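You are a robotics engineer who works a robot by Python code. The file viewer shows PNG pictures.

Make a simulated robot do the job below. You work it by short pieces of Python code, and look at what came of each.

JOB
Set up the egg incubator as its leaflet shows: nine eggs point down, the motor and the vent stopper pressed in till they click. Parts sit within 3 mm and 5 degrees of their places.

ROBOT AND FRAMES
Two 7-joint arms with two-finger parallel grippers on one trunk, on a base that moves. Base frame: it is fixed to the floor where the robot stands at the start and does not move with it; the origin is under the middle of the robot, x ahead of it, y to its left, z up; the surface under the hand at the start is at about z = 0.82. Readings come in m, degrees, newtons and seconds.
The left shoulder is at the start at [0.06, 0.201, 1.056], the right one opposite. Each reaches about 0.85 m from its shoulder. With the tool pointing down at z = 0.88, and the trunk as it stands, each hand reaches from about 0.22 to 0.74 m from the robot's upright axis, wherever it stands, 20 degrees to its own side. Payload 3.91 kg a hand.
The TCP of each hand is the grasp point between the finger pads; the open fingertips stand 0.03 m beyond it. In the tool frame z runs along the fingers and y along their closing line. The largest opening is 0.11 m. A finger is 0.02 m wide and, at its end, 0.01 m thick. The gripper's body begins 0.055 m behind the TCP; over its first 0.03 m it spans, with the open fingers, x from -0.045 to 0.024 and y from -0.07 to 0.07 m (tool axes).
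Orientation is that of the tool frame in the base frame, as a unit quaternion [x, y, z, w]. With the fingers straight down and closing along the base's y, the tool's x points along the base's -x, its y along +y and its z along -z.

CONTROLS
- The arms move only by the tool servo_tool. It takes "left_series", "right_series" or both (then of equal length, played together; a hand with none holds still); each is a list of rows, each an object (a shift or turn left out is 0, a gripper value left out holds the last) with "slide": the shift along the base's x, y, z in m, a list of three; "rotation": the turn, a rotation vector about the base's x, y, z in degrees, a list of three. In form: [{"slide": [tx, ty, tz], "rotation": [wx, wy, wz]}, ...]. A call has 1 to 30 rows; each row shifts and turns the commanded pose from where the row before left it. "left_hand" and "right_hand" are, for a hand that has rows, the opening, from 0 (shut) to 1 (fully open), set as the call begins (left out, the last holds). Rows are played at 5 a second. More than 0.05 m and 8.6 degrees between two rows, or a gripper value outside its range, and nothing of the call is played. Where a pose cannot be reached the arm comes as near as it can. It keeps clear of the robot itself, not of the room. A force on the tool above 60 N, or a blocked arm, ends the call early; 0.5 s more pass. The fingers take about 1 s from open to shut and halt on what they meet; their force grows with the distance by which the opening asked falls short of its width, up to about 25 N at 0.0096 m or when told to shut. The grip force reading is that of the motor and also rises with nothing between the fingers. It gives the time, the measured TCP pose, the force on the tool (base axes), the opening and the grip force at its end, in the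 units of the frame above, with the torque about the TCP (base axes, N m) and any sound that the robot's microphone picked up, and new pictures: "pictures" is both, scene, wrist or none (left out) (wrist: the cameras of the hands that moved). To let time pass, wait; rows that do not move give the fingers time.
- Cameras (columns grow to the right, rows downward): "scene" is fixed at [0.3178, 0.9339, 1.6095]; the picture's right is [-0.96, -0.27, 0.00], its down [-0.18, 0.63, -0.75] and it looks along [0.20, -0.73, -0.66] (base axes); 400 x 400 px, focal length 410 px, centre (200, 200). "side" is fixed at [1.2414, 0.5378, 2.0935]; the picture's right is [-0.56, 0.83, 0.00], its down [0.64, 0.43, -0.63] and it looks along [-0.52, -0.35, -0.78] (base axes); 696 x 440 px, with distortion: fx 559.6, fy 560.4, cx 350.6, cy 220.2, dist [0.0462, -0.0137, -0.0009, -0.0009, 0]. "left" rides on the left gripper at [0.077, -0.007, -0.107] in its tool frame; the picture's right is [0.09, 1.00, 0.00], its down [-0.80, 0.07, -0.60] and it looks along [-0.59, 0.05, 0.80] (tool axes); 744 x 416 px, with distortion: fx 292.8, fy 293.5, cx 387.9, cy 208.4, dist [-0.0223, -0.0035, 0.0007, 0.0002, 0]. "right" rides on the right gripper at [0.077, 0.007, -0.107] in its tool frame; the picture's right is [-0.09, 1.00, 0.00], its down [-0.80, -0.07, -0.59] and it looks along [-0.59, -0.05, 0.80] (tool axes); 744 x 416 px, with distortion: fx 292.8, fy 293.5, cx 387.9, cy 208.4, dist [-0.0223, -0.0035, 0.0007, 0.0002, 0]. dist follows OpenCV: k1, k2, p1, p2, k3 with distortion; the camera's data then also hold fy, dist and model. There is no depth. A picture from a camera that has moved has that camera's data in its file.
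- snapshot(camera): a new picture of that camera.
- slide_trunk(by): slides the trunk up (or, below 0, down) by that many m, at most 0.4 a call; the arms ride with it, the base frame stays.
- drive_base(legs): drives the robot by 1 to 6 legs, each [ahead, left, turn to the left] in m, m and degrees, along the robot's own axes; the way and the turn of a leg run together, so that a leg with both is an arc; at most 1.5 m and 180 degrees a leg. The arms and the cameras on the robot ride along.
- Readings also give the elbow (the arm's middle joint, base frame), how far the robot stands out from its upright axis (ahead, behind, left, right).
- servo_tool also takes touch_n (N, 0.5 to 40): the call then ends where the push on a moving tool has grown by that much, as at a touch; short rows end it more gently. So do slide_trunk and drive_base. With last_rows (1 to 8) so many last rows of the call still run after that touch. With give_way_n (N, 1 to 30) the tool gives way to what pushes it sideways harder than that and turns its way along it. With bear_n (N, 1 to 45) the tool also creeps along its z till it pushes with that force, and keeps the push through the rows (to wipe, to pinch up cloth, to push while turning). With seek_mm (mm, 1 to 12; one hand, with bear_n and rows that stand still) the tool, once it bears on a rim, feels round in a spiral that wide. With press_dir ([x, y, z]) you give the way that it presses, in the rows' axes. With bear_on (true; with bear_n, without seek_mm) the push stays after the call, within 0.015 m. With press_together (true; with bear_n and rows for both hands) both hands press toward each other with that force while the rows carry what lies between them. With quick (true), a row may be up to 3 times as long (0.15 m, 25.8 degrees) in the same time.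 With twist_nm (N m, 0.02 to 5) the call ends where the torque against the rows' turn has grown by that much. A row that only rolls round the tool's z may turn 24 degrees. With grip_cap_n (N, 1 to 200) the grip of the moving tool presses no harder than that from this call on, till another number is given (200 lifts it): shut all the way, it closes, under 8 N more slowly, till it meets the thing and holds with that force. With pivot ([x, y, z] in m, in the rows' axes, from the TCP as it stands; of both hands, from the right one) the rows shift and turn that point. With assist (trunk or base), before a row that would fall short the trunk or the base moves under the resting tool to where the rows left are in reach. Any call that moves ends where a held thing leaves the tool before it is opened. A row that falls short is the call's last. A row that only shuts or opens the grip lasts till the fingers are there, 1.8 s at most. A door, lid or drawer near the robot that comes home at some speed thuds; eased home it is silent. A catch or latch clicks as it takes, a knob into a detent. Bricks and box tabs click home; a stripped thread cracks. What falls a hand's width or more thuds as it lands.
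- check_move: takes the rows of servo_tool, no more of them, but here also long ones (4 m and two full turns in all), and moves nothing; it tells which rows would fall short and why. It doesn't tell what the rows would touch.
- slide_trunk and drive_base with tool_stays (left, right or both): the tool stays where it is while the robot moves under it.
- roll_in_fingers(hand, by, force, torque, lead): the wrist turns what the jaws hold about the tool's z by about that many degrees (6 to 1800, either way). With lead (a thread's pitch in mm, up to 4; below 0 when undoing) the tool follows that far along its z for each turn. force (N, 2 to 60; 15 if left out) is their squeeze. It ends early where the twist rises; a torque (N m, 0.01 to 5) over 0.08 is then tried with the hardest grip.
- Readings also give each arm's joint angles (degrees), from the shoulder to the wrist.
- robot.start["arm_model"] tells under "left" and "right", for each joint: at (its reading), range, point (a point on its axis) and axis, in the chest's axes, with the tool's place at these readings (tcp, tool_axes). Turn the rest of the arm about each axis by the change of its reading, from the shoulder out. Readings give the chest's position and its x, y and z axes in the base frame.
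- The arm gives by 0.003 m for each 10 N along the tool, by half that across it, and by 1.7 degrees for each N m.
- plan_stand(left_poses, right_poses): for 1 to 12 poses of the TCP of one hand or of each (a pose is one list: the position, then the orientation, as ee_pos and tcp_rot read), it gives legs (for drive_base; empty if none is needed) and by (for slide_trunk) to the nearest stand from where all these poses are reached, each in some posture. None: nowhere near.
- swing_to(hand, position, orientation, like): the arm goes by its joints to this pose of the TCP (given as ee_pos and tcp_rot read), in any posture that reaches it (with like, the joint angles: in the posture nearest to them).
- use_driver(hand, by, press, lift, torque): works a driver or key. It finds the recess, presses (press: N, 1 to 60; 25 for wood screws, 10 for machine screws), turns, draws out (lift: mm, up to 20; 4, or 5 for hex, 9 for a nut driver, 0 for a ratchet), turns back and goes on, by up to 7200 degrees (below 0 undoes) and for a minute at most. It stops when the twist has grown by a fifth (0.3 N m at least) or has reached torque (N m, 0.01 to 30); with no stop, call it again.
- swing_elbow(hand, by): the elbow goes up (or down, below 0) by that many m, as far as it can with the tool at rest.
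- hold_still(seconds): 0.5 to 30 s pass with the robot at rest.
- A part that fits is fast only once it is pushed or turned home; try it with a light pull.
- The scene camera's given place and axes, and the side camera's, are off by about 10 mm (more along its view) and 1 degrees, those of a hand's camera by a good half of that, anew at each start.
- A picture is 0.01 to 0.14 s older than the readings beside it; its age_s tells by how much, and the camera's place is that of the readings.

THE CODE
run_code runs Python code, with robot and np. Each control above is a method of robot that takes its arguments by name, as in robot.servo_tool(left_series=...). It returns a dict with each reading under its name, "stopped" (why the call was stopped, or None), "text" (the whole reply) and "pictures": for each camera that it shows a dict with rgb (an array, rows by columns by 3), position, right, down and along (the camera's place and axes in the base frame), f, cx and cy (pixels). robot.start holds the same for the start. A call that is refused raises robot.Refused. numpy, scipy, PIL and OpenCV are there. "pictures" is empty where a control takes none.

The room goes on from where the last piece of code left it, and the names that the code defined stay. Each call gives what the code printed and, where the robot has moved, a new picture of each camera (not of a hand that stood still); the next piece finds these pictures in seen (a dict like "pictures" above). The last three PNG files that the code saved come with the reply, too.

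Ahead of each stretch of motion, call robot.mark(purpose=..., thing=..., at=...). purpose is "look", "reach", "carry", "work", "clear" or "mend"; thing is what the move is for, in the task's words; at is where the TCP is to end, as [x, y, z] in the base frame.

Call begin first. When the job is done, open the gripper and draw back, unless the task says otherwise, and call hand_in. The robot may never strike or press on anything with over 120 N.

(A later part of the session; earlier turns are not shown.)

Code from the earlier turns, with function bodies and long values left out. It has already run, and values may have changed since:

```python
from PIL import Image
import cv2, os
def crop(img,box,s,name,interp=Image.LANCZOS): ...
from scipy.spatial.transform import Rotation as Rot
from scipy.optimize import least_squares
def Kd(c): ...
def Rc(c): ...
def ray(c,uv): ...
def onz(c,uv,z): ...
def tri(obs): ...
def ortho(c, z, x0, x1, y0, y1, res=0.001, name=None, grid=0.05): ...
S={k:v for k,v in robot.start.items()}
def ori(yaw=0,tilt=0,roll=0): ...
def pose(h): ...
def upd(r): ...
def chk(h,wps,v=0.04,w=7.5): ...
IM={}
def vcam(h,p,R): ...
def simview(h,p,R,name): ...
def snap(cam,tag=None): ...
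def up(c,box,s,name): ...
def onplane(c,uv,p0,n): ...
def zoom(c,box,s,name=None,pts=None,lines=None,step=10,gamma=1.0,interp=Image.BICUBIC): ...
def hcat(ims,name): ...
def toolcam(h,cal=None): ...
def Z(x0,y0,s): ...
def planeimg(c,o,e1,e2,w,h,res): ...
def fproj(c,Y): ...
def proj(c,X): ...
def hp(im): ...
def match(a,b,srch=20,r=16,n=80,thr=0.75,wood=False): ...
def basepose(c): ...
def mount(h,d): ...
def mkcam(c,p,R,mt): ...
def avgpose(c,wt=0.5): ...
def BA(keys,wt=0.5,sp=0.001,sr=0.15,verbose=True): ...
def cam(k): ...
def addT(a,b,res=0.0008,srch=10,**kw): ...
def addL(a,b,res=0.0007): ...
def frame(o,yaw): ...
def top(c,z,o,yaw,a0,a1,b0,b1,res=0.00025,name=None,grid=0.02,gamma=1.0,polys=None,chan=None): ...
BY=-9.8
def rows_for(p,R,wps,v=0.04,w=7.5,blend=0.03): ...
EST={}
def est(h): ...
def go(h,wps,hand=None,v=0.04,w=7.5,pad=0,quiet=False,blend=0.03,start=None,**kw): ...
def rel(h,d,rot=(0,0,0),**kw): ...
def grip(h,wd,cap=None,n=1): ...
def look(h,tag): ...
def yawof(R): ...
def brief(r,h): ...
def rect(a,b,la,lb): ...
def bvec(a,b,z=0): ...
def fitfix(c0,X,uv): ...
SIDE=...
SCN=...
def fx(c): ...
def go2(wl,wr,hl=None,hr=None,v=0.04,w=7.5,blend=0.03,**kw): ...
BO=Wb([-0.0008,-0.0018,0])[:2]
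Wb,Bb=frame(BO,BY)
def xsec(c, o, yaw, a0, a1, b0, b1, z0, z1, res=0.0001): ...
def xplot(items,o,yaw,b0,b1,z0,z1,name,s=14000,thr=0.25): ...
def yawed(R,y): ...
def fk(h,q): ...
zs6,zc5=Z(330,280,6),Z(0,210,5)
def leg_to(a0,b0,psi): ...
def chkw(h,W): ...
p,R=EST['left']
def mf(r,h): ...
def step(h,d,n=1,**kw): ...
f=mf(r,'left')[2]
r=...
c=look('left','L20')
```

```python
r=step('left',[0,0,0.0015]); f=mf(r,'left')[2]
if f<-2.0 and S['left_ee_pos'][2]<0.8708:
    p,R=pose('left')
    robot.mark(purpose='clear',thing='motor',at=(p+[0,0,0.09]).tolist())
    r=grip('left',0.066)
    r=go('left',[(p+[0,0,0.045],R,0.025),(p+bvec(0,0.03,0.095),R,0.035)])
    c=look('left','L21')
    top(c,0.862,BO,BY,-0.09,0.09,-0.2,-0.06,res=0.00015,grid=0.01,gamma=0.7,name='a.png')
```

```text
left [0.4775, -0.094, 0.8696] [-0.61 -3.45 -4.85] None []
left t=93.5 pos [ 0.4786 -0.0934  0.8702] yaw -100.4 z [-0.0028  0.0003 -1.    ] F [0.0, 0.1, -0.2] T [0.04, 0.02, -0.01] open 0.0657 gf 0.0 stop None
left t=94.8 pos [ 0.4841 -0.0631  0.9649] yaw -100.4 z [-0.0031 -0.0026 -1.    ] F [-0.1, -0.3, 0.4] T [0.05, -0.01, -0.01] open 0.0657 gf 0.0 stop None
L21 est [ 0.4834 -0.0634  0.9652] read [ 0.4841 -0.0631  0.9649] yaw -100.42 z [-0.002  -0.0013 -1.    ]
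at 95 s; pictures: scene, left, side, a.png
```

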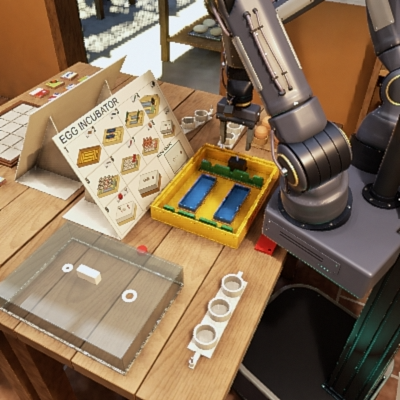

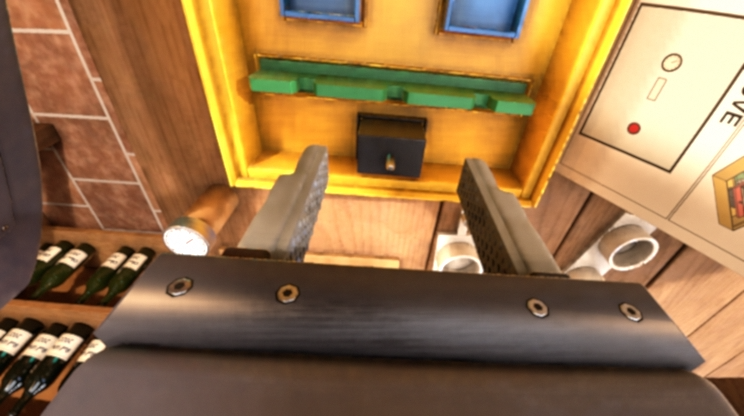

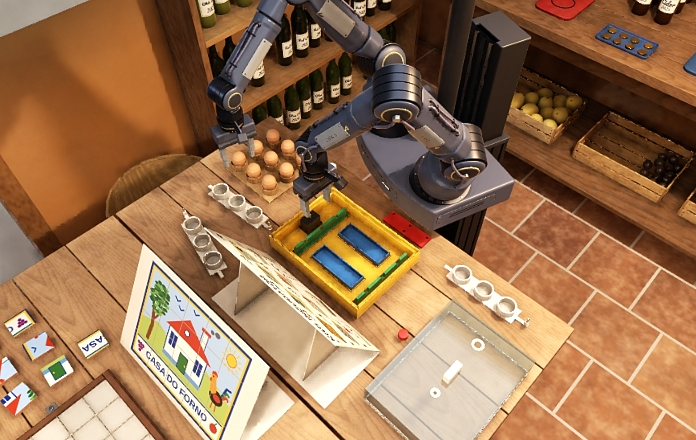

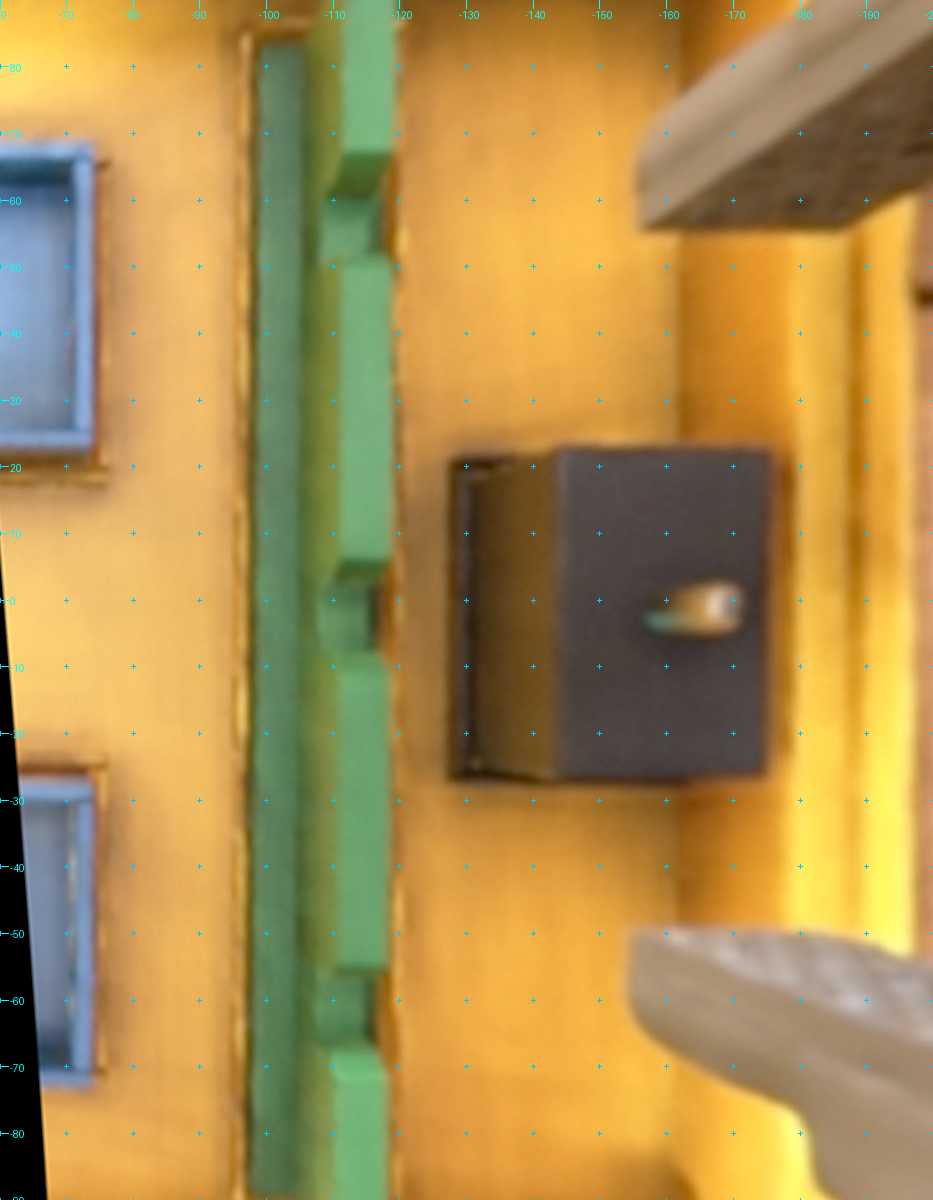

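```python
robot.mark(purpose='reach',thing='middle cradle',at=Wb([0.09,-0.30,0.984]).tolist())
r=upd(robot.drive_base(legs=[leg_to(-0.425,-0.11,0)])); EST.clear(); brief(r,'right'); brief(r,'left')
print(S['robot x, y, heading'],S['chest position'],Bb(S['right_ee_pos']),Bb(S['left_ee_pos']))
c=look('right','R21'); look('left','L22')
top(c,0.85,BO,BY,0.02,0.32,-0.47,-0.18,res=0.00025,grid=0.01,name='a.png'); print(Bb(c['position']))
hcat([zoom(IM['R1'],(335,205,445,275),8),zoom(IM['R20'],(570,0,680,115),6)],'b.png')
hcat([zoom(IM['R14'],(465,10,690,155),4),zoom(IM['R18'],(190,215,300,285),8)],'c.png')
```

```text
target [0.0699 0.0266 0.    ] -9.8
right t=96.5 pos [ 0.5447 -0.2523  0.9833] yaw -93.9 z [-0.0029 -0.0027 -1.    ] F [0.1, -0.2, -0.7] T [0.0, -0.02, 0.0] open 0.0663 gf 0.2 stop None
left t=96.5 pos [0.4582 0.0066 0.9644] yaw -80.4 z [-0.0041 -0.0018 -1.    ] F [0.4, -0.6, 1.1] T [0.02, -0.02, 0.02] open 0.0657 gf 0.0 stop None
[0.0749, 0.0275, -9.8] [0.0744, 0.0288, 1.1415] [ 0.0904 -0.304   0.9833] [-0.0389 -0.0636  0.9644]
R21 est [ 0.5444 -0.252   0.9837] read [ 0.5447 -0.2523  0.9833] yaw -93.91 z [-0.0026 -0.0031 -1.    ]
L22 est [0.4583 0.0072 0.9644] read [0.4582 0.0066 0.9644] yaw -80.40 z [-0.0027 -0.0008 -1.    ]
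[ 0.0888 -0.223   1.0911]
at 97 s; pictures: scene, right, left, side, a.png, b.png, c.png
```

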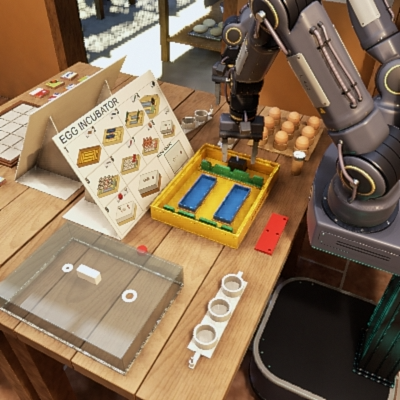

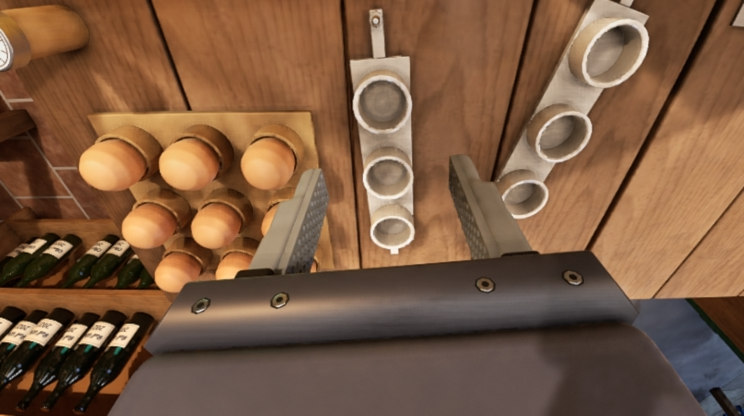

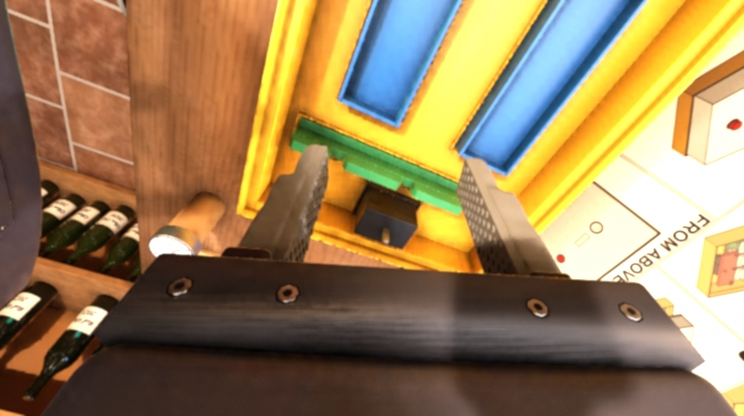

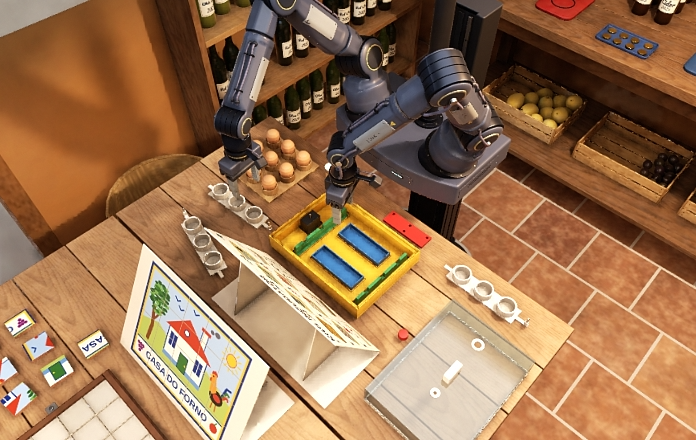

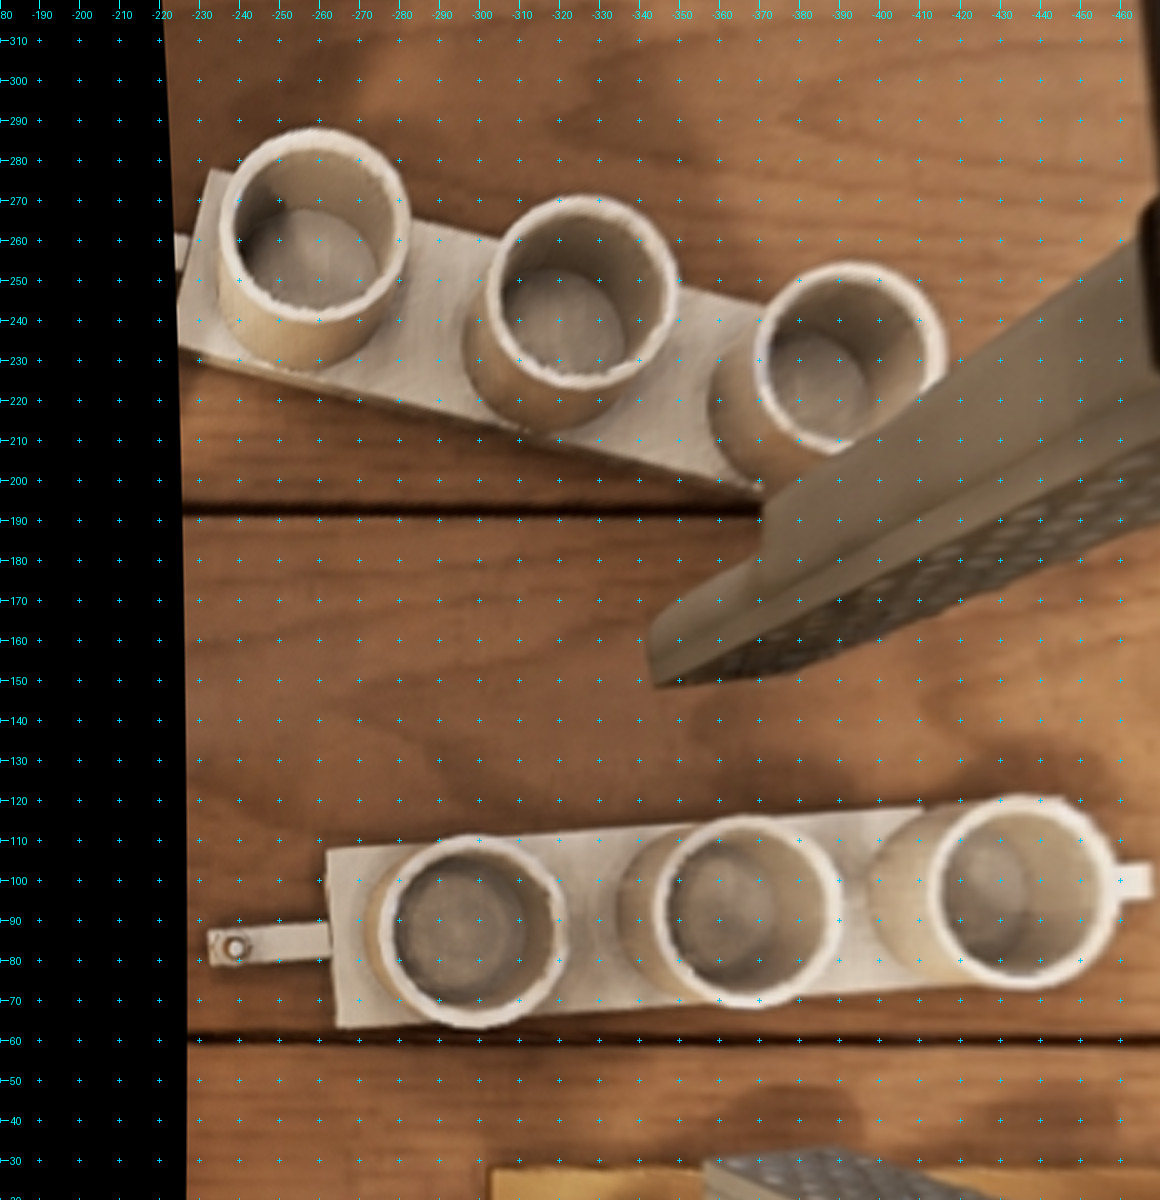

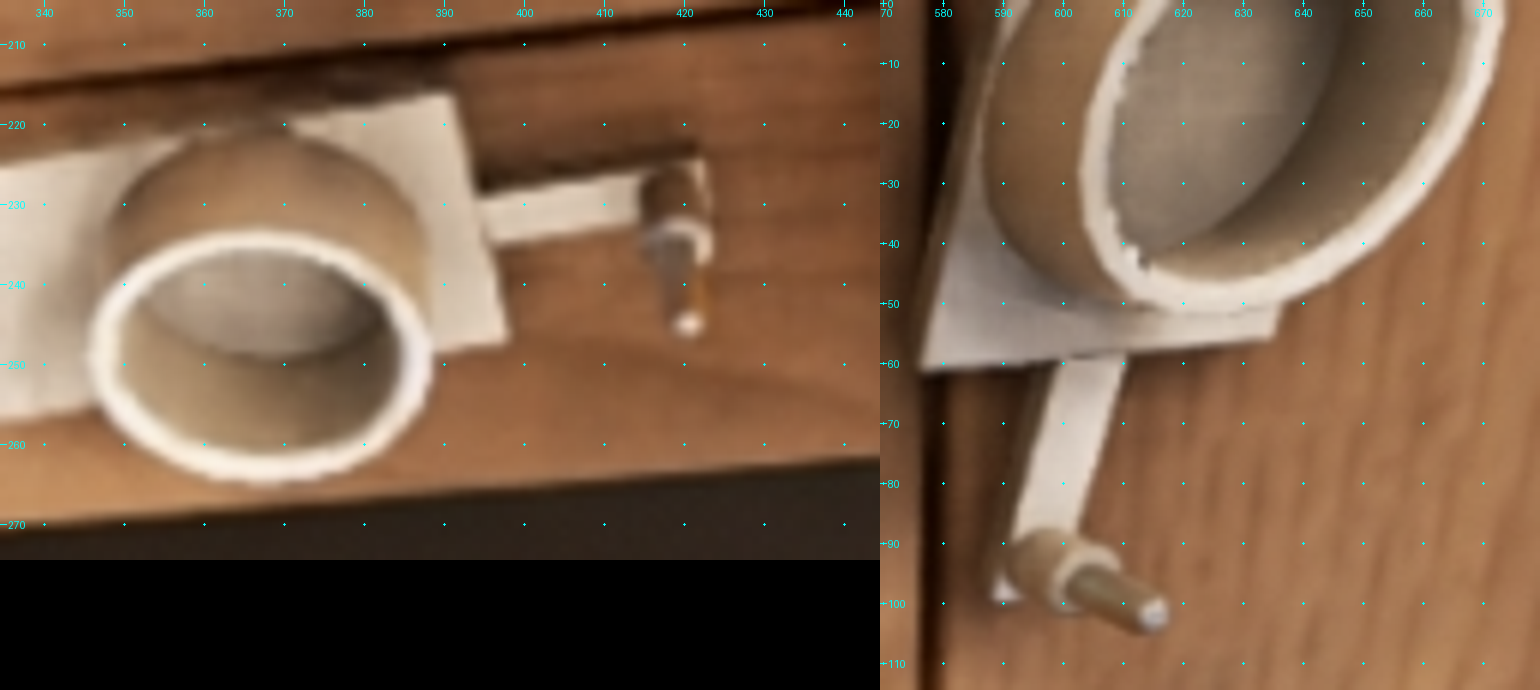

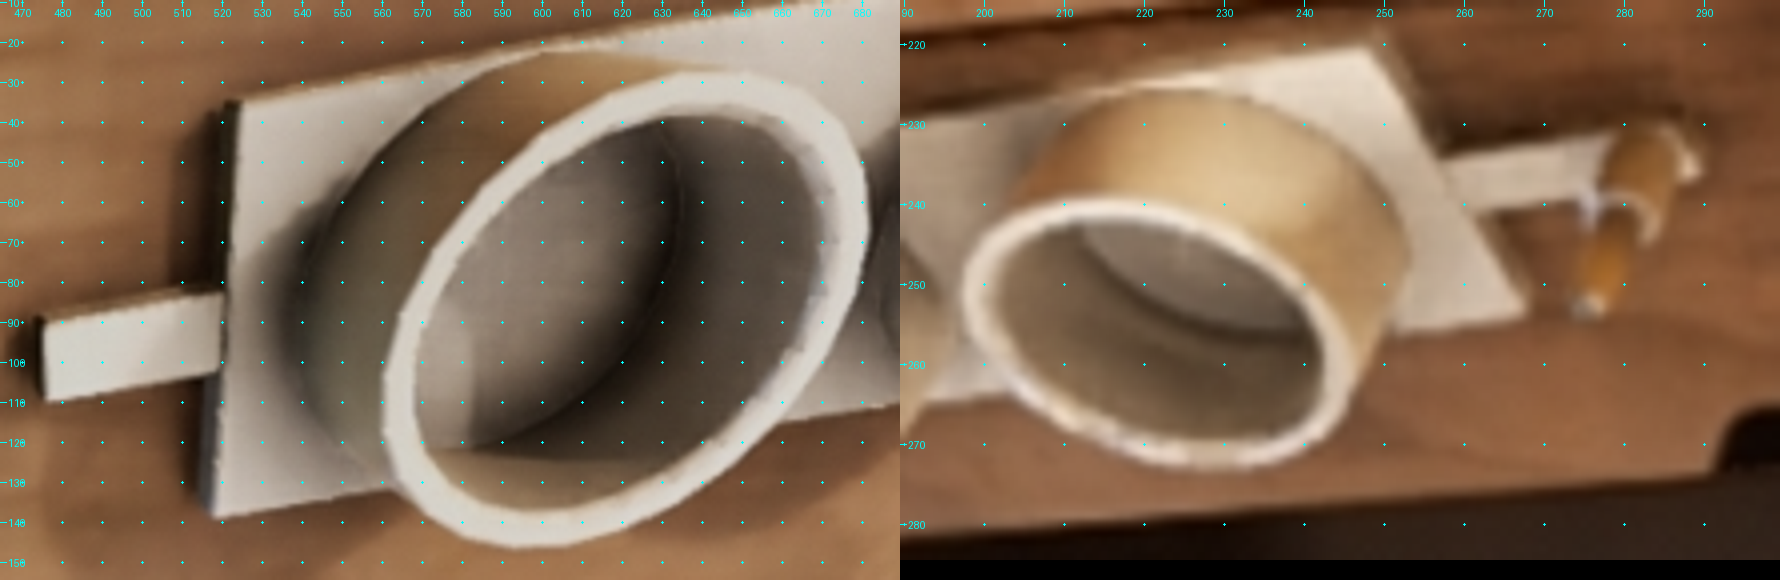

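```python
def ob(k,a,b,z): c=cam(k); return (c,proj(c,Wb([a/1e3,b/1e3,z]))[0])
def T3(name,obs): X,e=tri(obs); print(name,np.round(Bb(X)*1e3,1),e); return X
T3('pin tip',[(cam('R1'),(420.5,245)),(cam('R18'),(275.5,252.7)),ob('R21',83,-239,0.85)])
T3('collar',[(cam('R1'),(419,235)),(cam('R18'),(279.3,241.8)),ob('R21',83.3,-239.3,0.85)])
T3('plate near',[(cam('R1'),(391,216.3)),(cam('R18'),(247.8,220.7)),ob('R21',63.3,-264.3,0.85)])
T3('plate far',[(cam('R1'),(398,247.3)),(cam('R18'),(267.7,253.6)),ob('R21',107.5,-261.8,0.85)])
T3('axle root',[(cam('R1'),(395.5,232)),(cam('R18'),(259,237.6)),ob('R21',85,-262.7,0.85)])
print('other end',Bb(onz(cam('R14'),[(524,35),(518,138.5),(475.3,89),(476,109.5)],0.824))*1e3)
def rimfit(c,cen,z,R=0.024,span=0.004):
    # best circle (centre, radius) of the outer rim at height z by radial edge search
    cen=np.array(cen,float)[:2]; th=np.linspace(0,2*np.pi,72,endpoint=False); g=c['rgb'].astype(np.float32).mean(2)
    for it in range(3):
        rr=np.linspace(R-span,R+span,41); X=cen[0]+np.outer(np.cos(th),rr); Y=cen[1]+np.outer(np.sin(th),rr)
        uv=proj(c,np.c_[X.ravel(),Y.ravel(),np.full(X.size,z)]).reshape(72,41,2).astype(np.float32)
        I=cv2.remap(g,uv[...,0],uv[...,1],cv2.INTER_CUBIC); G=-np.gradient(I,axis=1); j=G.argmax(1); w=np.clip(G.max(1),0,None)
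        px,py=X[np.arange(72),j],Y[np.arange(72),j]; w=np.minimum(w,np.median(w)); w/=w.max()
        s=least_squares(lambda x:w*(np.hypot(px-x[0],py-x[1])-x[2]),[*cen,R],loss='soft_l1',f_scale=0.0003); cen=s.x[:2]; R=s.x[2]; span=max(0.002,span*0.7)
    return np.r_[cen,z],R
for z in(0.846,0.85):
    for k in('R21','R1','R18','ri0'):
        X,R_=rimfit(cam(k),Wb([0.087,-0.2985,0]),z); print(z,k,np.round(Bb(X)*1e3,1),round(R_*1e3,2))
```

```text
pin tip [  83.5 -237.4  852.1] [[-0.5, 0.4], [-1.1, -0.5], [0.7, -2.5]]
collar [  83.4 -238.   836.1] [[-1.0, 0.6], [-1.1, -0.6], [0.5, -3.5]]
plate near [  60.9 -267.   824.6] [[-0.8, 0.6], [-0.8, -0.5], [0.2, -2.1]]
plate far [ 110.  -264.1  824.2] [[-0.5, 0.1], [-1.2, -0.2], [0.7, -2.4]]
axle root [  85.1 -264.8  824.4] [[-0.9, 0.4], [-1.2, -0.4], [0.6, -2.9]]
other end [[  75.9648 -473.3311  824.    ]
 [ 125.3485 -469.2258  824.    ]
 [  96.8793 -493.6908  824.    ]
 [ 106.988  -492.7786  824.    ]]
0.846 R21 [  87.2 -299.7  846. ] 24.43
0.846 R1 [  87.7 -297.5  846. ] 24.53
0.846 R18 [  89.1 -297.5  846. ] 24.58
0.846 ri0 [  89.7 -298.3  846. ] 24.62
0.85 R21 [  87.2 -298.5  850. ] 24.04
0.85 R1 [  83.9 -296.6  850. ] 24.14
0.85 R18 [  85.4 -294.   850. ] 24.14
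0.85 ri0 [  87.4 -298.4  850. ] 24.39
at 97 s; pictures: none, as the robot has not moved
```

```python
C1=Bb(onz(SCN,[zc5(1163,368),zc5(1096,486),zc5(1024,618)],0.846)); print(C1, Bb(onz(SIDE,[zs6(922,60),zs6(1058,155)],0.846)))
d=C1[0]-C1[2]; y1=BY+np.degrees(np.arctan2(d[1],d[0])); print(y1)
g=Wb([0.0874,-0.2995,0.857])
WL=[(Wb([-0.07,0.15,0.98]),ori(-90)),(Wb([C1[2][0],C1[2][1]+0.005,0.96]),ori(y1))]
chkw('left',WL)
robot.mark(purpose='reach',thing='middle cradle',at=g.tolist())
r=go2(WL,[(g+[0,0,0.06],ori(-95.6),0.025),(g,ori(-95.6),0.015)],v=0.045,blend=0.025)
c=look('right','R22'); tp,tR=EST['right']; look('left','L23'); print(S['left_joint angles'],S['right_joint angles'])
top(c,0.846,tp,yawof(tR),-0.08,0.06,-0.05,0.05,name='a.png',res=0.00015,grid=0.01)
X,R_=rimfit(c,tp,0.846); print(frame(tp,yawof(tR))[1](X),R_)
```

```text
[[-0.1609  0.2638  0.846 ]
 [-0.1591  0.3341  0.846 ]
 [-0.1583  0.4041  0.846 ]] [[-0.1543  0.3316  0.846 ]
 [-0.1552  0.4002  0.846 ]]
-100.86082565371593
left every row is in reach
left t=99.7 pos [0.4213 0.4932 0.9599] yaw -100.9 z [ 0.  0. -1.] F [0.2, 0.4, -0.3] T [-0.01, -0.01, 0.01] open 0.0657 gf 0.0 stop None
right t=99.7 pos [ 0.542  -0.2464  0.856 ] yaw -95.4 z [ 0.0056 -0.0003 -1.    ] F [0.8, 0.2, -0.1] T [0.04, -0.04, 0.01] open 0.0663 gf 0.0 stop None
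R22 est [ 0.5422 -0.2463  0.8565] read [ 0.542  -0.2464  0.856 ] yaw -95.48 z [ 0.0035  0.     -1.    ]
L23 est [0.4213 0.4936 0.9602] read [0.4213 0.4932 0.9599] yaw -100.84 z [-0.0002  0.0007 -1.    ]
[56.9, 18.0, 2.6, 109.5, -20.4, 37.6, -130.8] [-1.8, 56.7, -5.8, 91.1, -27.3, 34.6, 107.0]
[0.0004 0.0008 0.846 ] 0.024442326611197367
at 100 s; pictures: scene, right, left, side, a.png
```

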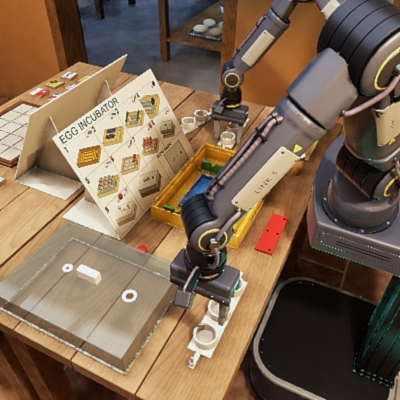

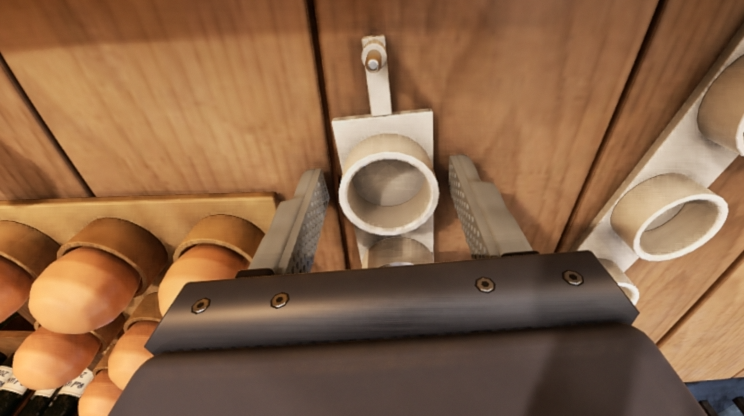

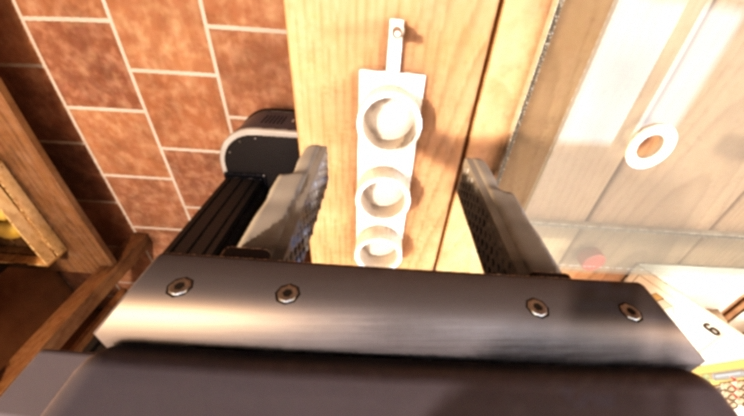

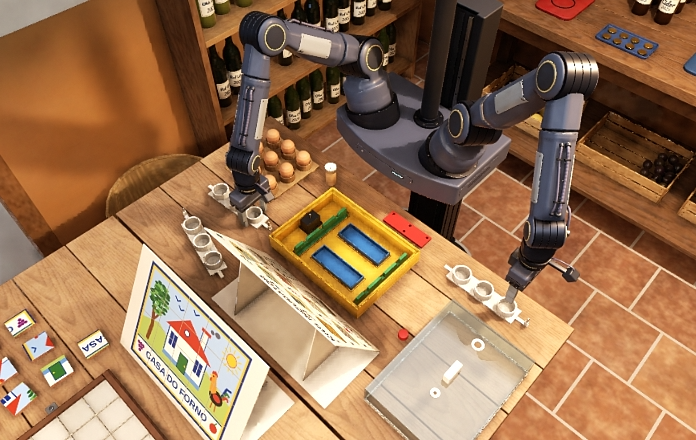

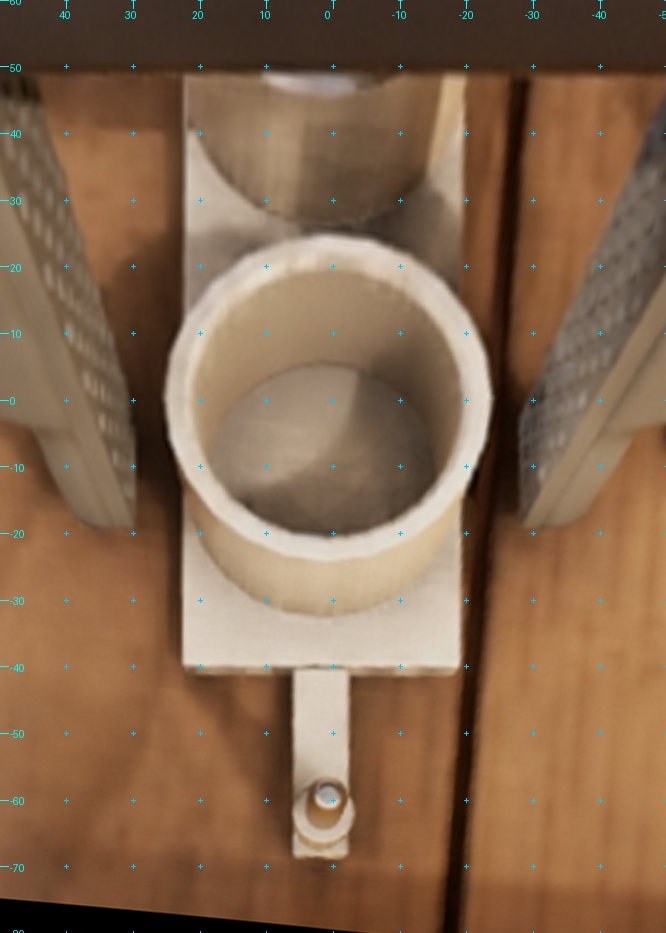

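```python
r=grip('right',0,cap=22)
c=look('right','R23'); tp,tR=EST['right']
def path_poses(p,R,rows):
    out=[]
    for q in rows:
        for k in range(3):
            p=p+np.array(q['slide'])/3; R=Rot.from_rotvec(np.array(q.get('rotation',[0,0,0]))/3,degrees=True)*R; out.append((p,R))
    return out
LQ=[Bb([0.6988,0.279,0.82]),Bb([0.8462,0.2583,1.0858]),Bb([0.7725,-0.1619,1.0844])]; print(LQ)
def leafdist(X):
    q=Bb(X).reshape(-1,3); o=np.array([0.152,0.82]); e=np.array([0.301,1.086])-o; L=np.linalg.norm(e); e/=L
    s=np.clip((q[:,[0,2]]-o)@e,0,L); d=np.linalg.norm(q[:,[0,2]]-o-s[:,None]*e,axis=1); db=np.maximum(0,np.maximum(q[:,1]-0.25,-0.178-q[:,1])); return np.hypot(d,db)
GP=np.array([[x,y,z] for x in(-0.045,0.024) for y in(-0.075,0.075) for z in(-0.055,-0.1)]+[[0.105,y,z] for y in(-0.025,0.025) for z in(-0.085,-0.13)]+[[x,y,-0.2] for x in(-0.05,0.05) for y in(-0.05,0.05)])
def clear(h,W,held,blend=0.03,**kw):
    p,R=est(h); rows=rows_for(p,R,W,blend=blend,**kw); PP=path_poses(p,R,rows)
    dh=[leafdist(a+b.apply(held)).min() for a,b in PP]; dg=[leafdist(a+b.apply(GP)).min() for a,b in PP]
    print('rows',len(rows),'leaflet clearance held %.3f gripper %.3f'%(min(dh),min(dg)))
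CRP=np.array([[x,y,z] for x in np.linspace(-0.175,0.035,8) for y in(-0.025,0.025) for z in(0.038,0.01)]+[[-0.195,0,0.038],[0.067,0,0.038]])
t=Wb([-0.001,-0.0688,0.905])
W=[(tp+[0,0,0.11],tR,0.03),(Wb([-0.01,-0.27,0.975]),yawed(tR,-50)),(Wb([-0.04,-0.19,0.975]),yawed(tR,5)),(Wb([-0.02,-0.10,0.97]),yawed(tR,55)),(t+[0,0,0.045],yawed(tR,80.2)),(t,yawed(tR,80.2),0.02)]
clear('right',W,CRP,w=8.2); chkw('right',W)
top(c,0.846,tp,yawof(tR),-0.08,0.06,-0.05,0.05,name='a.png',res=0.0002,grid=0.01)
```

```text
right t=101.2 pos [ 0.5425 -0.2466  0.856 ] yaw -95.5 z [ 0.0013 -0.0015 -1.    ] F [0.6, -0.5, 1.2] T [-0.17, -0.02, -0.05] open 0.0462 gf 22.6 stop None
R23 est [ 0.5424 -0.2462  0.8568] read [ 0.5425 -0.2466  0.856 ] yaw -95.49 z [ 0.0002 -0.0004 -1.    ]
[array([0.1518, 0.2458, 0.82  ]), array([0.3006, 0.2505, 1.0858]), array([ 0.2995, -0.1761,  1.0844])]
rows 27 leaflet clearance held 0.050 gripper 0.100
right every row is in reach
at 101 s; pictures: scene, right, side, a.png
```

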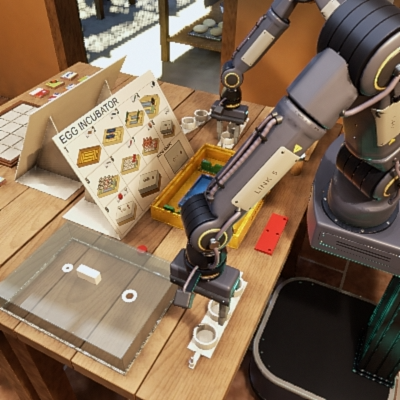

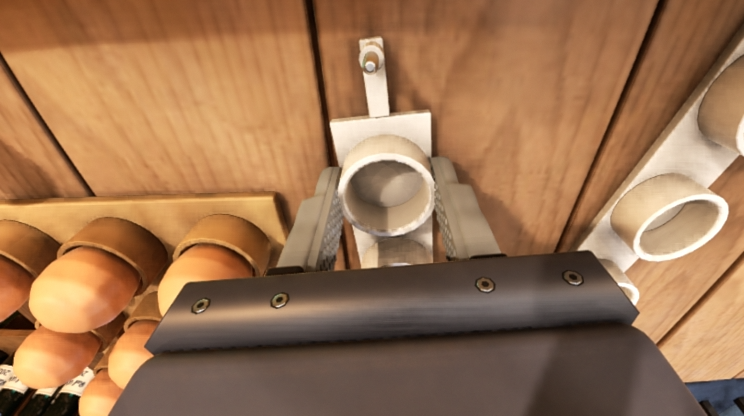

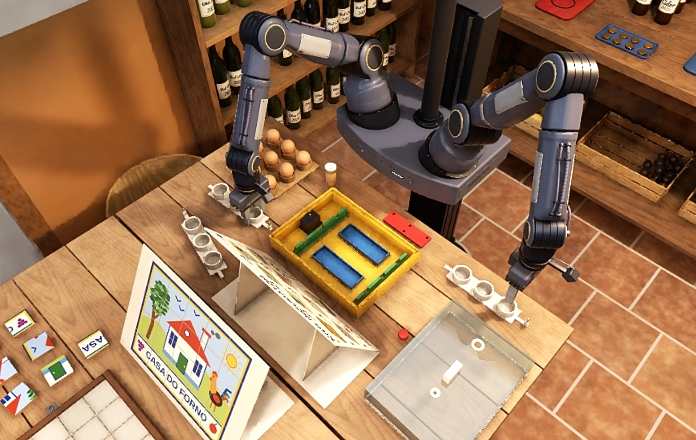

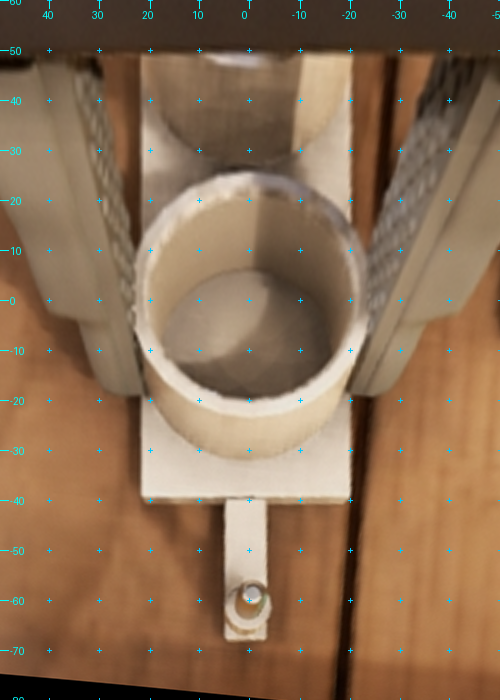

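```python
robot.mark(purpose='carry',thing='middle cradle',at=[t[0],t[1],0.8835])
r=go('right',W,w=8.2)
c=look('right','R24'); print(Bb(EST['right'][0]),Bb(c['position']))
top(c,0.857,BO,BY,-0.085,0.085,-0.165,0.0,res=0.00015,grid=0.005,gamma=0.8,name='a.png')
sd=fx(snap('side','si3')); sc=fx(snap('scene','sc3'))
hcat([zoom(sd,(290,190,420,320),6),zoom(sc,(160,140,280,250),7)],'b.png')
```

```text
right t=107.7 pos [ 0.4951 -0.0059  0.9063] yaw 79.8 z [-0.0044 -0.001  -1.    ] F [-0.4, 0.1, -1.1] T [-0.03, 0.03, 0.0] open 0.0462 gf 22.4 stop None
R24 est [ 0.4953 -0.0063  0.9063] read [ 0.4951 -0.0059  0.9063] yaw 79.78 z [-0.0033 -0.0016 -1.    ]
[-0.0002 -0.07    0.9063] [-0.0073 -0.1498  1.0141]
at 108 s; pictures: scene, right, side, a.png, b.png
```

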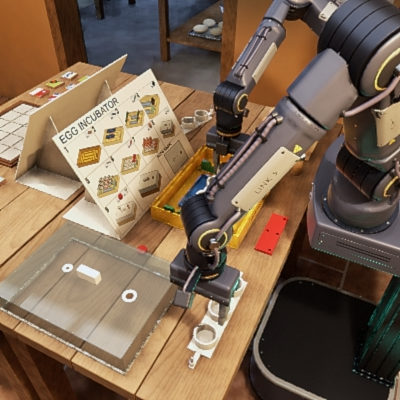

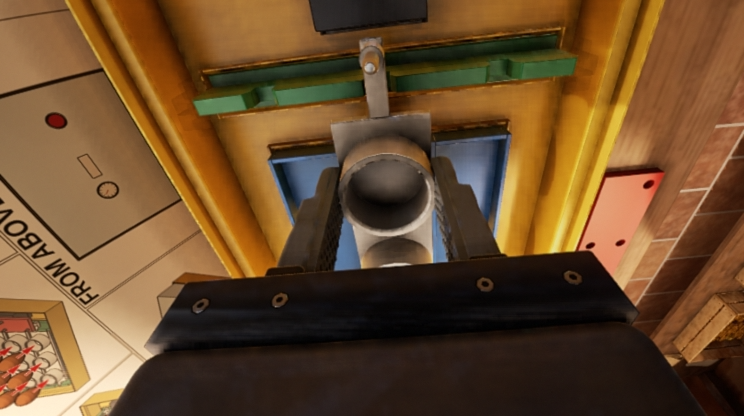

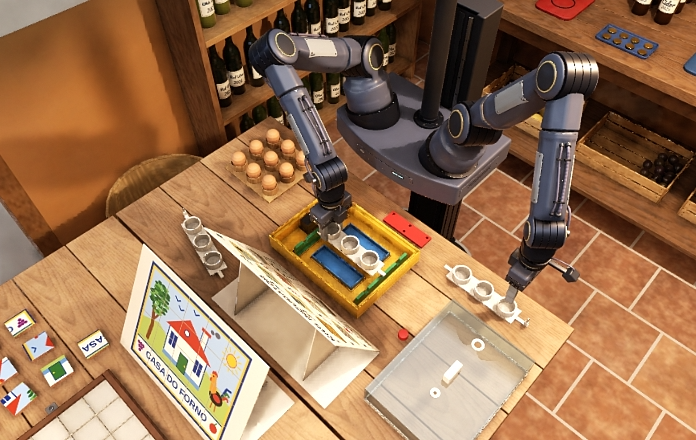

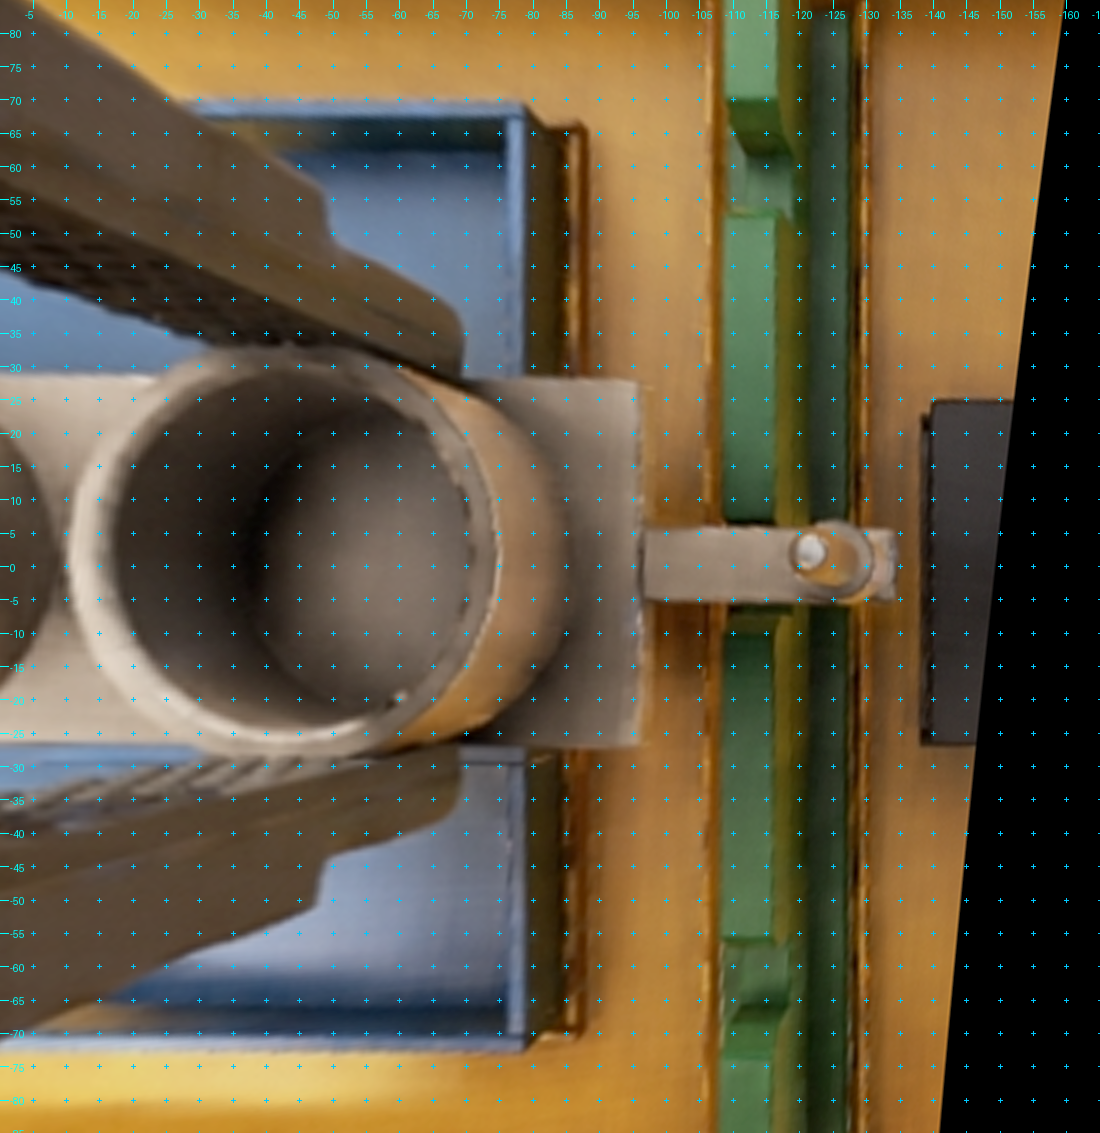

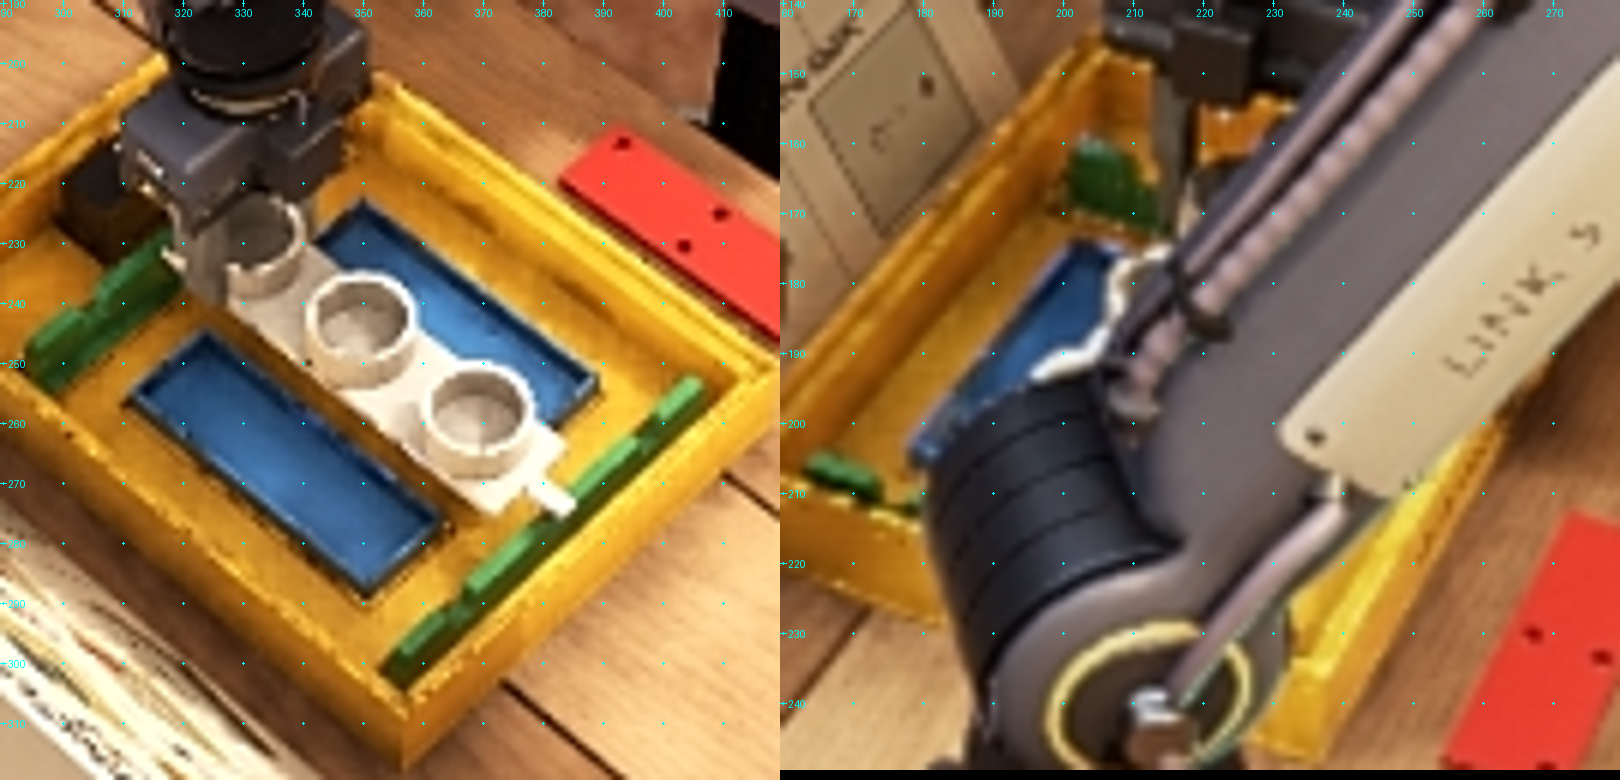

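```python
ims=[top(cam(k),0.824,BO,BY,-0.205,-0.115,-0.04,0.14,res=0.00015,grid=0.01) for k in('R6','L11')]
o=Image.new('RGB',(ims[0].width,ims[0].height*2));o.paste(ims[0],(0,0));o.paste(ims[1],(0,ims[0].height));o.save('a.png')
def blob(c,uv,r=8,dark=True):
    u,v=int(round(uv[0])),int(round(uv[1])); g=c['rgb'][max(0,v-r):v+r+1,u-r:u+r+1,0].astype(float); hi=np.percentile(g,80); lo=g.min()
    w=np.clip((hi-g)/(hi-lo)-0.25,0,0.5); Y,X=np.mgrid[max(0,v-r):v+r+1,u-r:u+r+1]; return np.array([(w*X).sum(),(w*Y).sum()])/w.sum()
H={'end-':[('R6',(652,146)),('R4',(642,134)),('R24',(649,184)),('L11',(91,129))],'mid':[('R6',(612,231)),('R4',(607,217)),('R24',(620.5,242)),('L11',(51,49))],'motor':[('R6',(572,234)),('R4',(568,221)),('R24',(590,246)),('L11',(87,51)),('ri0',(670,11))]}
for k,v in H.items():
    print(k,[np.round(Bb(onz(cam(a),[blob(cam(a),b,10 if k=='end-' else 7)],0.824))[:2]*1e3,1) for a,b in v]); T3(k,[(cam(a),blob(cam(a),b,7)) for a,b in v])
```

```text
end- [array([-201.3,   -9.8]), array([-200.1,  -11.2]), array([-204.8,   -7.8]), array([-201.2,  -15.6])]
end- [-196.3  -13.2  829. ] [[0.1, -1.1], [0.9, 0.7], [-1.0, 0.1], [-0.3, 0.1]]
mid [array([-201.4,   53.2]), array([-200.1,   51.3]), array([-201.9,   53.2]), array([-201.,   47.])]
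mid [-196.6   48.   828.6] [[-0.2, -0.8], [0.5, 0.8], [-0.6, -0.2], [-0.4, 0.1]]
motor [array([-174.1,   53.2]), array([-172.9,   51.4]), array([-174.6,   56.8]), array([-173.9,   47. ]), array([-171.3,   51. ])]
motor [-170.2   48.5  828.6] [[-0.4, -0.2], [0.4, 1.3], [0.6, -2.7], [-1.0, -0.6], [0.5, 1.0]]
at 108 s; pictures: a.png
```

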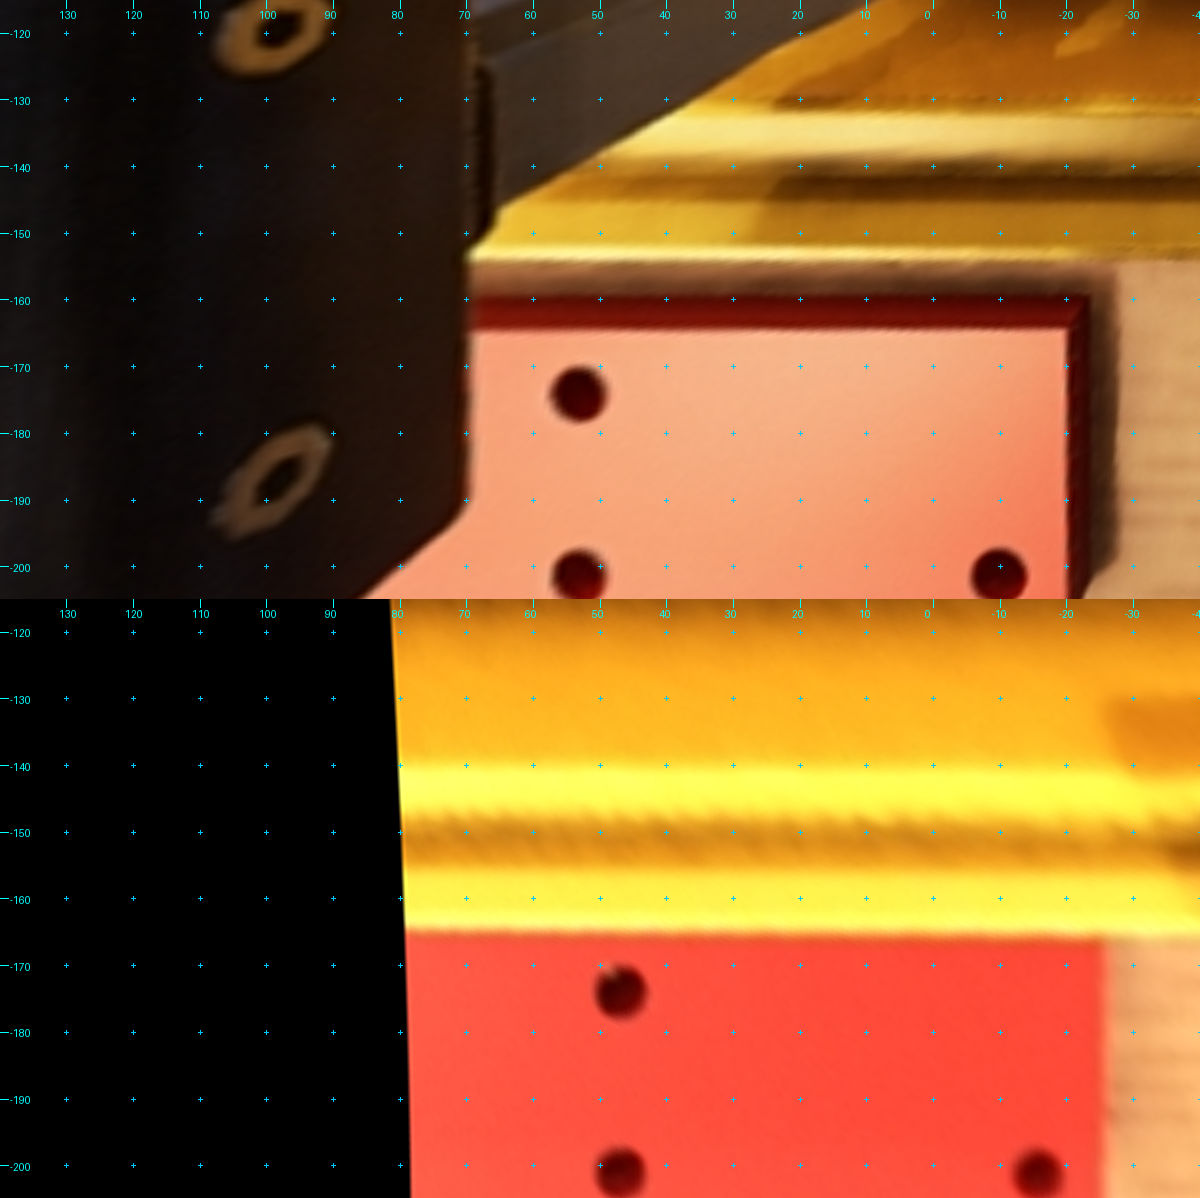

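```python
p,R=EST['right']; R2=yawed(tR,yawof(R)+0.2)
q=p+bvec(-0.001,0.001)
r=go('right',[(np.r_[q[:2],0.898],R2,0.005),(np.r_[q[:2],0.879],R2,0.0025)],blend=0.002,touch_n=3.5)
c=look('right','R25'); print(Bb(EST['right'][0]),Bb(c['position']))
top(c,0.857,BO,BY,-0.075,0.075,-0.16,-0.05,res=0.00015,grid=0.005,gamma=0.7,name='a.png')
sd=fx(snap('side','si4'))
zoom(sd,(290,200,420,320),7,'b.png')
```

```text
right t=110.1 pos [ 0.4958 -0.0048  0.8851] yaw 80.2 z [ 0.0046  0.0039 -1.    ] F [-0.4, -0.6, -1.4] T [-0.08, 0.01, -0.06] open 0.0462 gf 21.8 stop stopped in row 9 (right hand): the force on the tool changed by as much as was asked; the commanded pose now lies on the row's line, as far along as the tool got
    ["stopped in row 9 (right hand): the force on the tool changed by as much as was asked; the commanded pose now lies on the row's line, as far along as the tool got"]
R25 est [ 0.4955 -0.0054  0.8846] read [ 0.4958 -0.0048  0.8851] yaw 80.18 z [ 0.0045  0.0024 -1.    ]
[-0.0001 -0.0691  0.8846] [-0.0074 -0.1495  0.992 ]
at 110 s; pictures: scene, right, side, a.png, b.png
```

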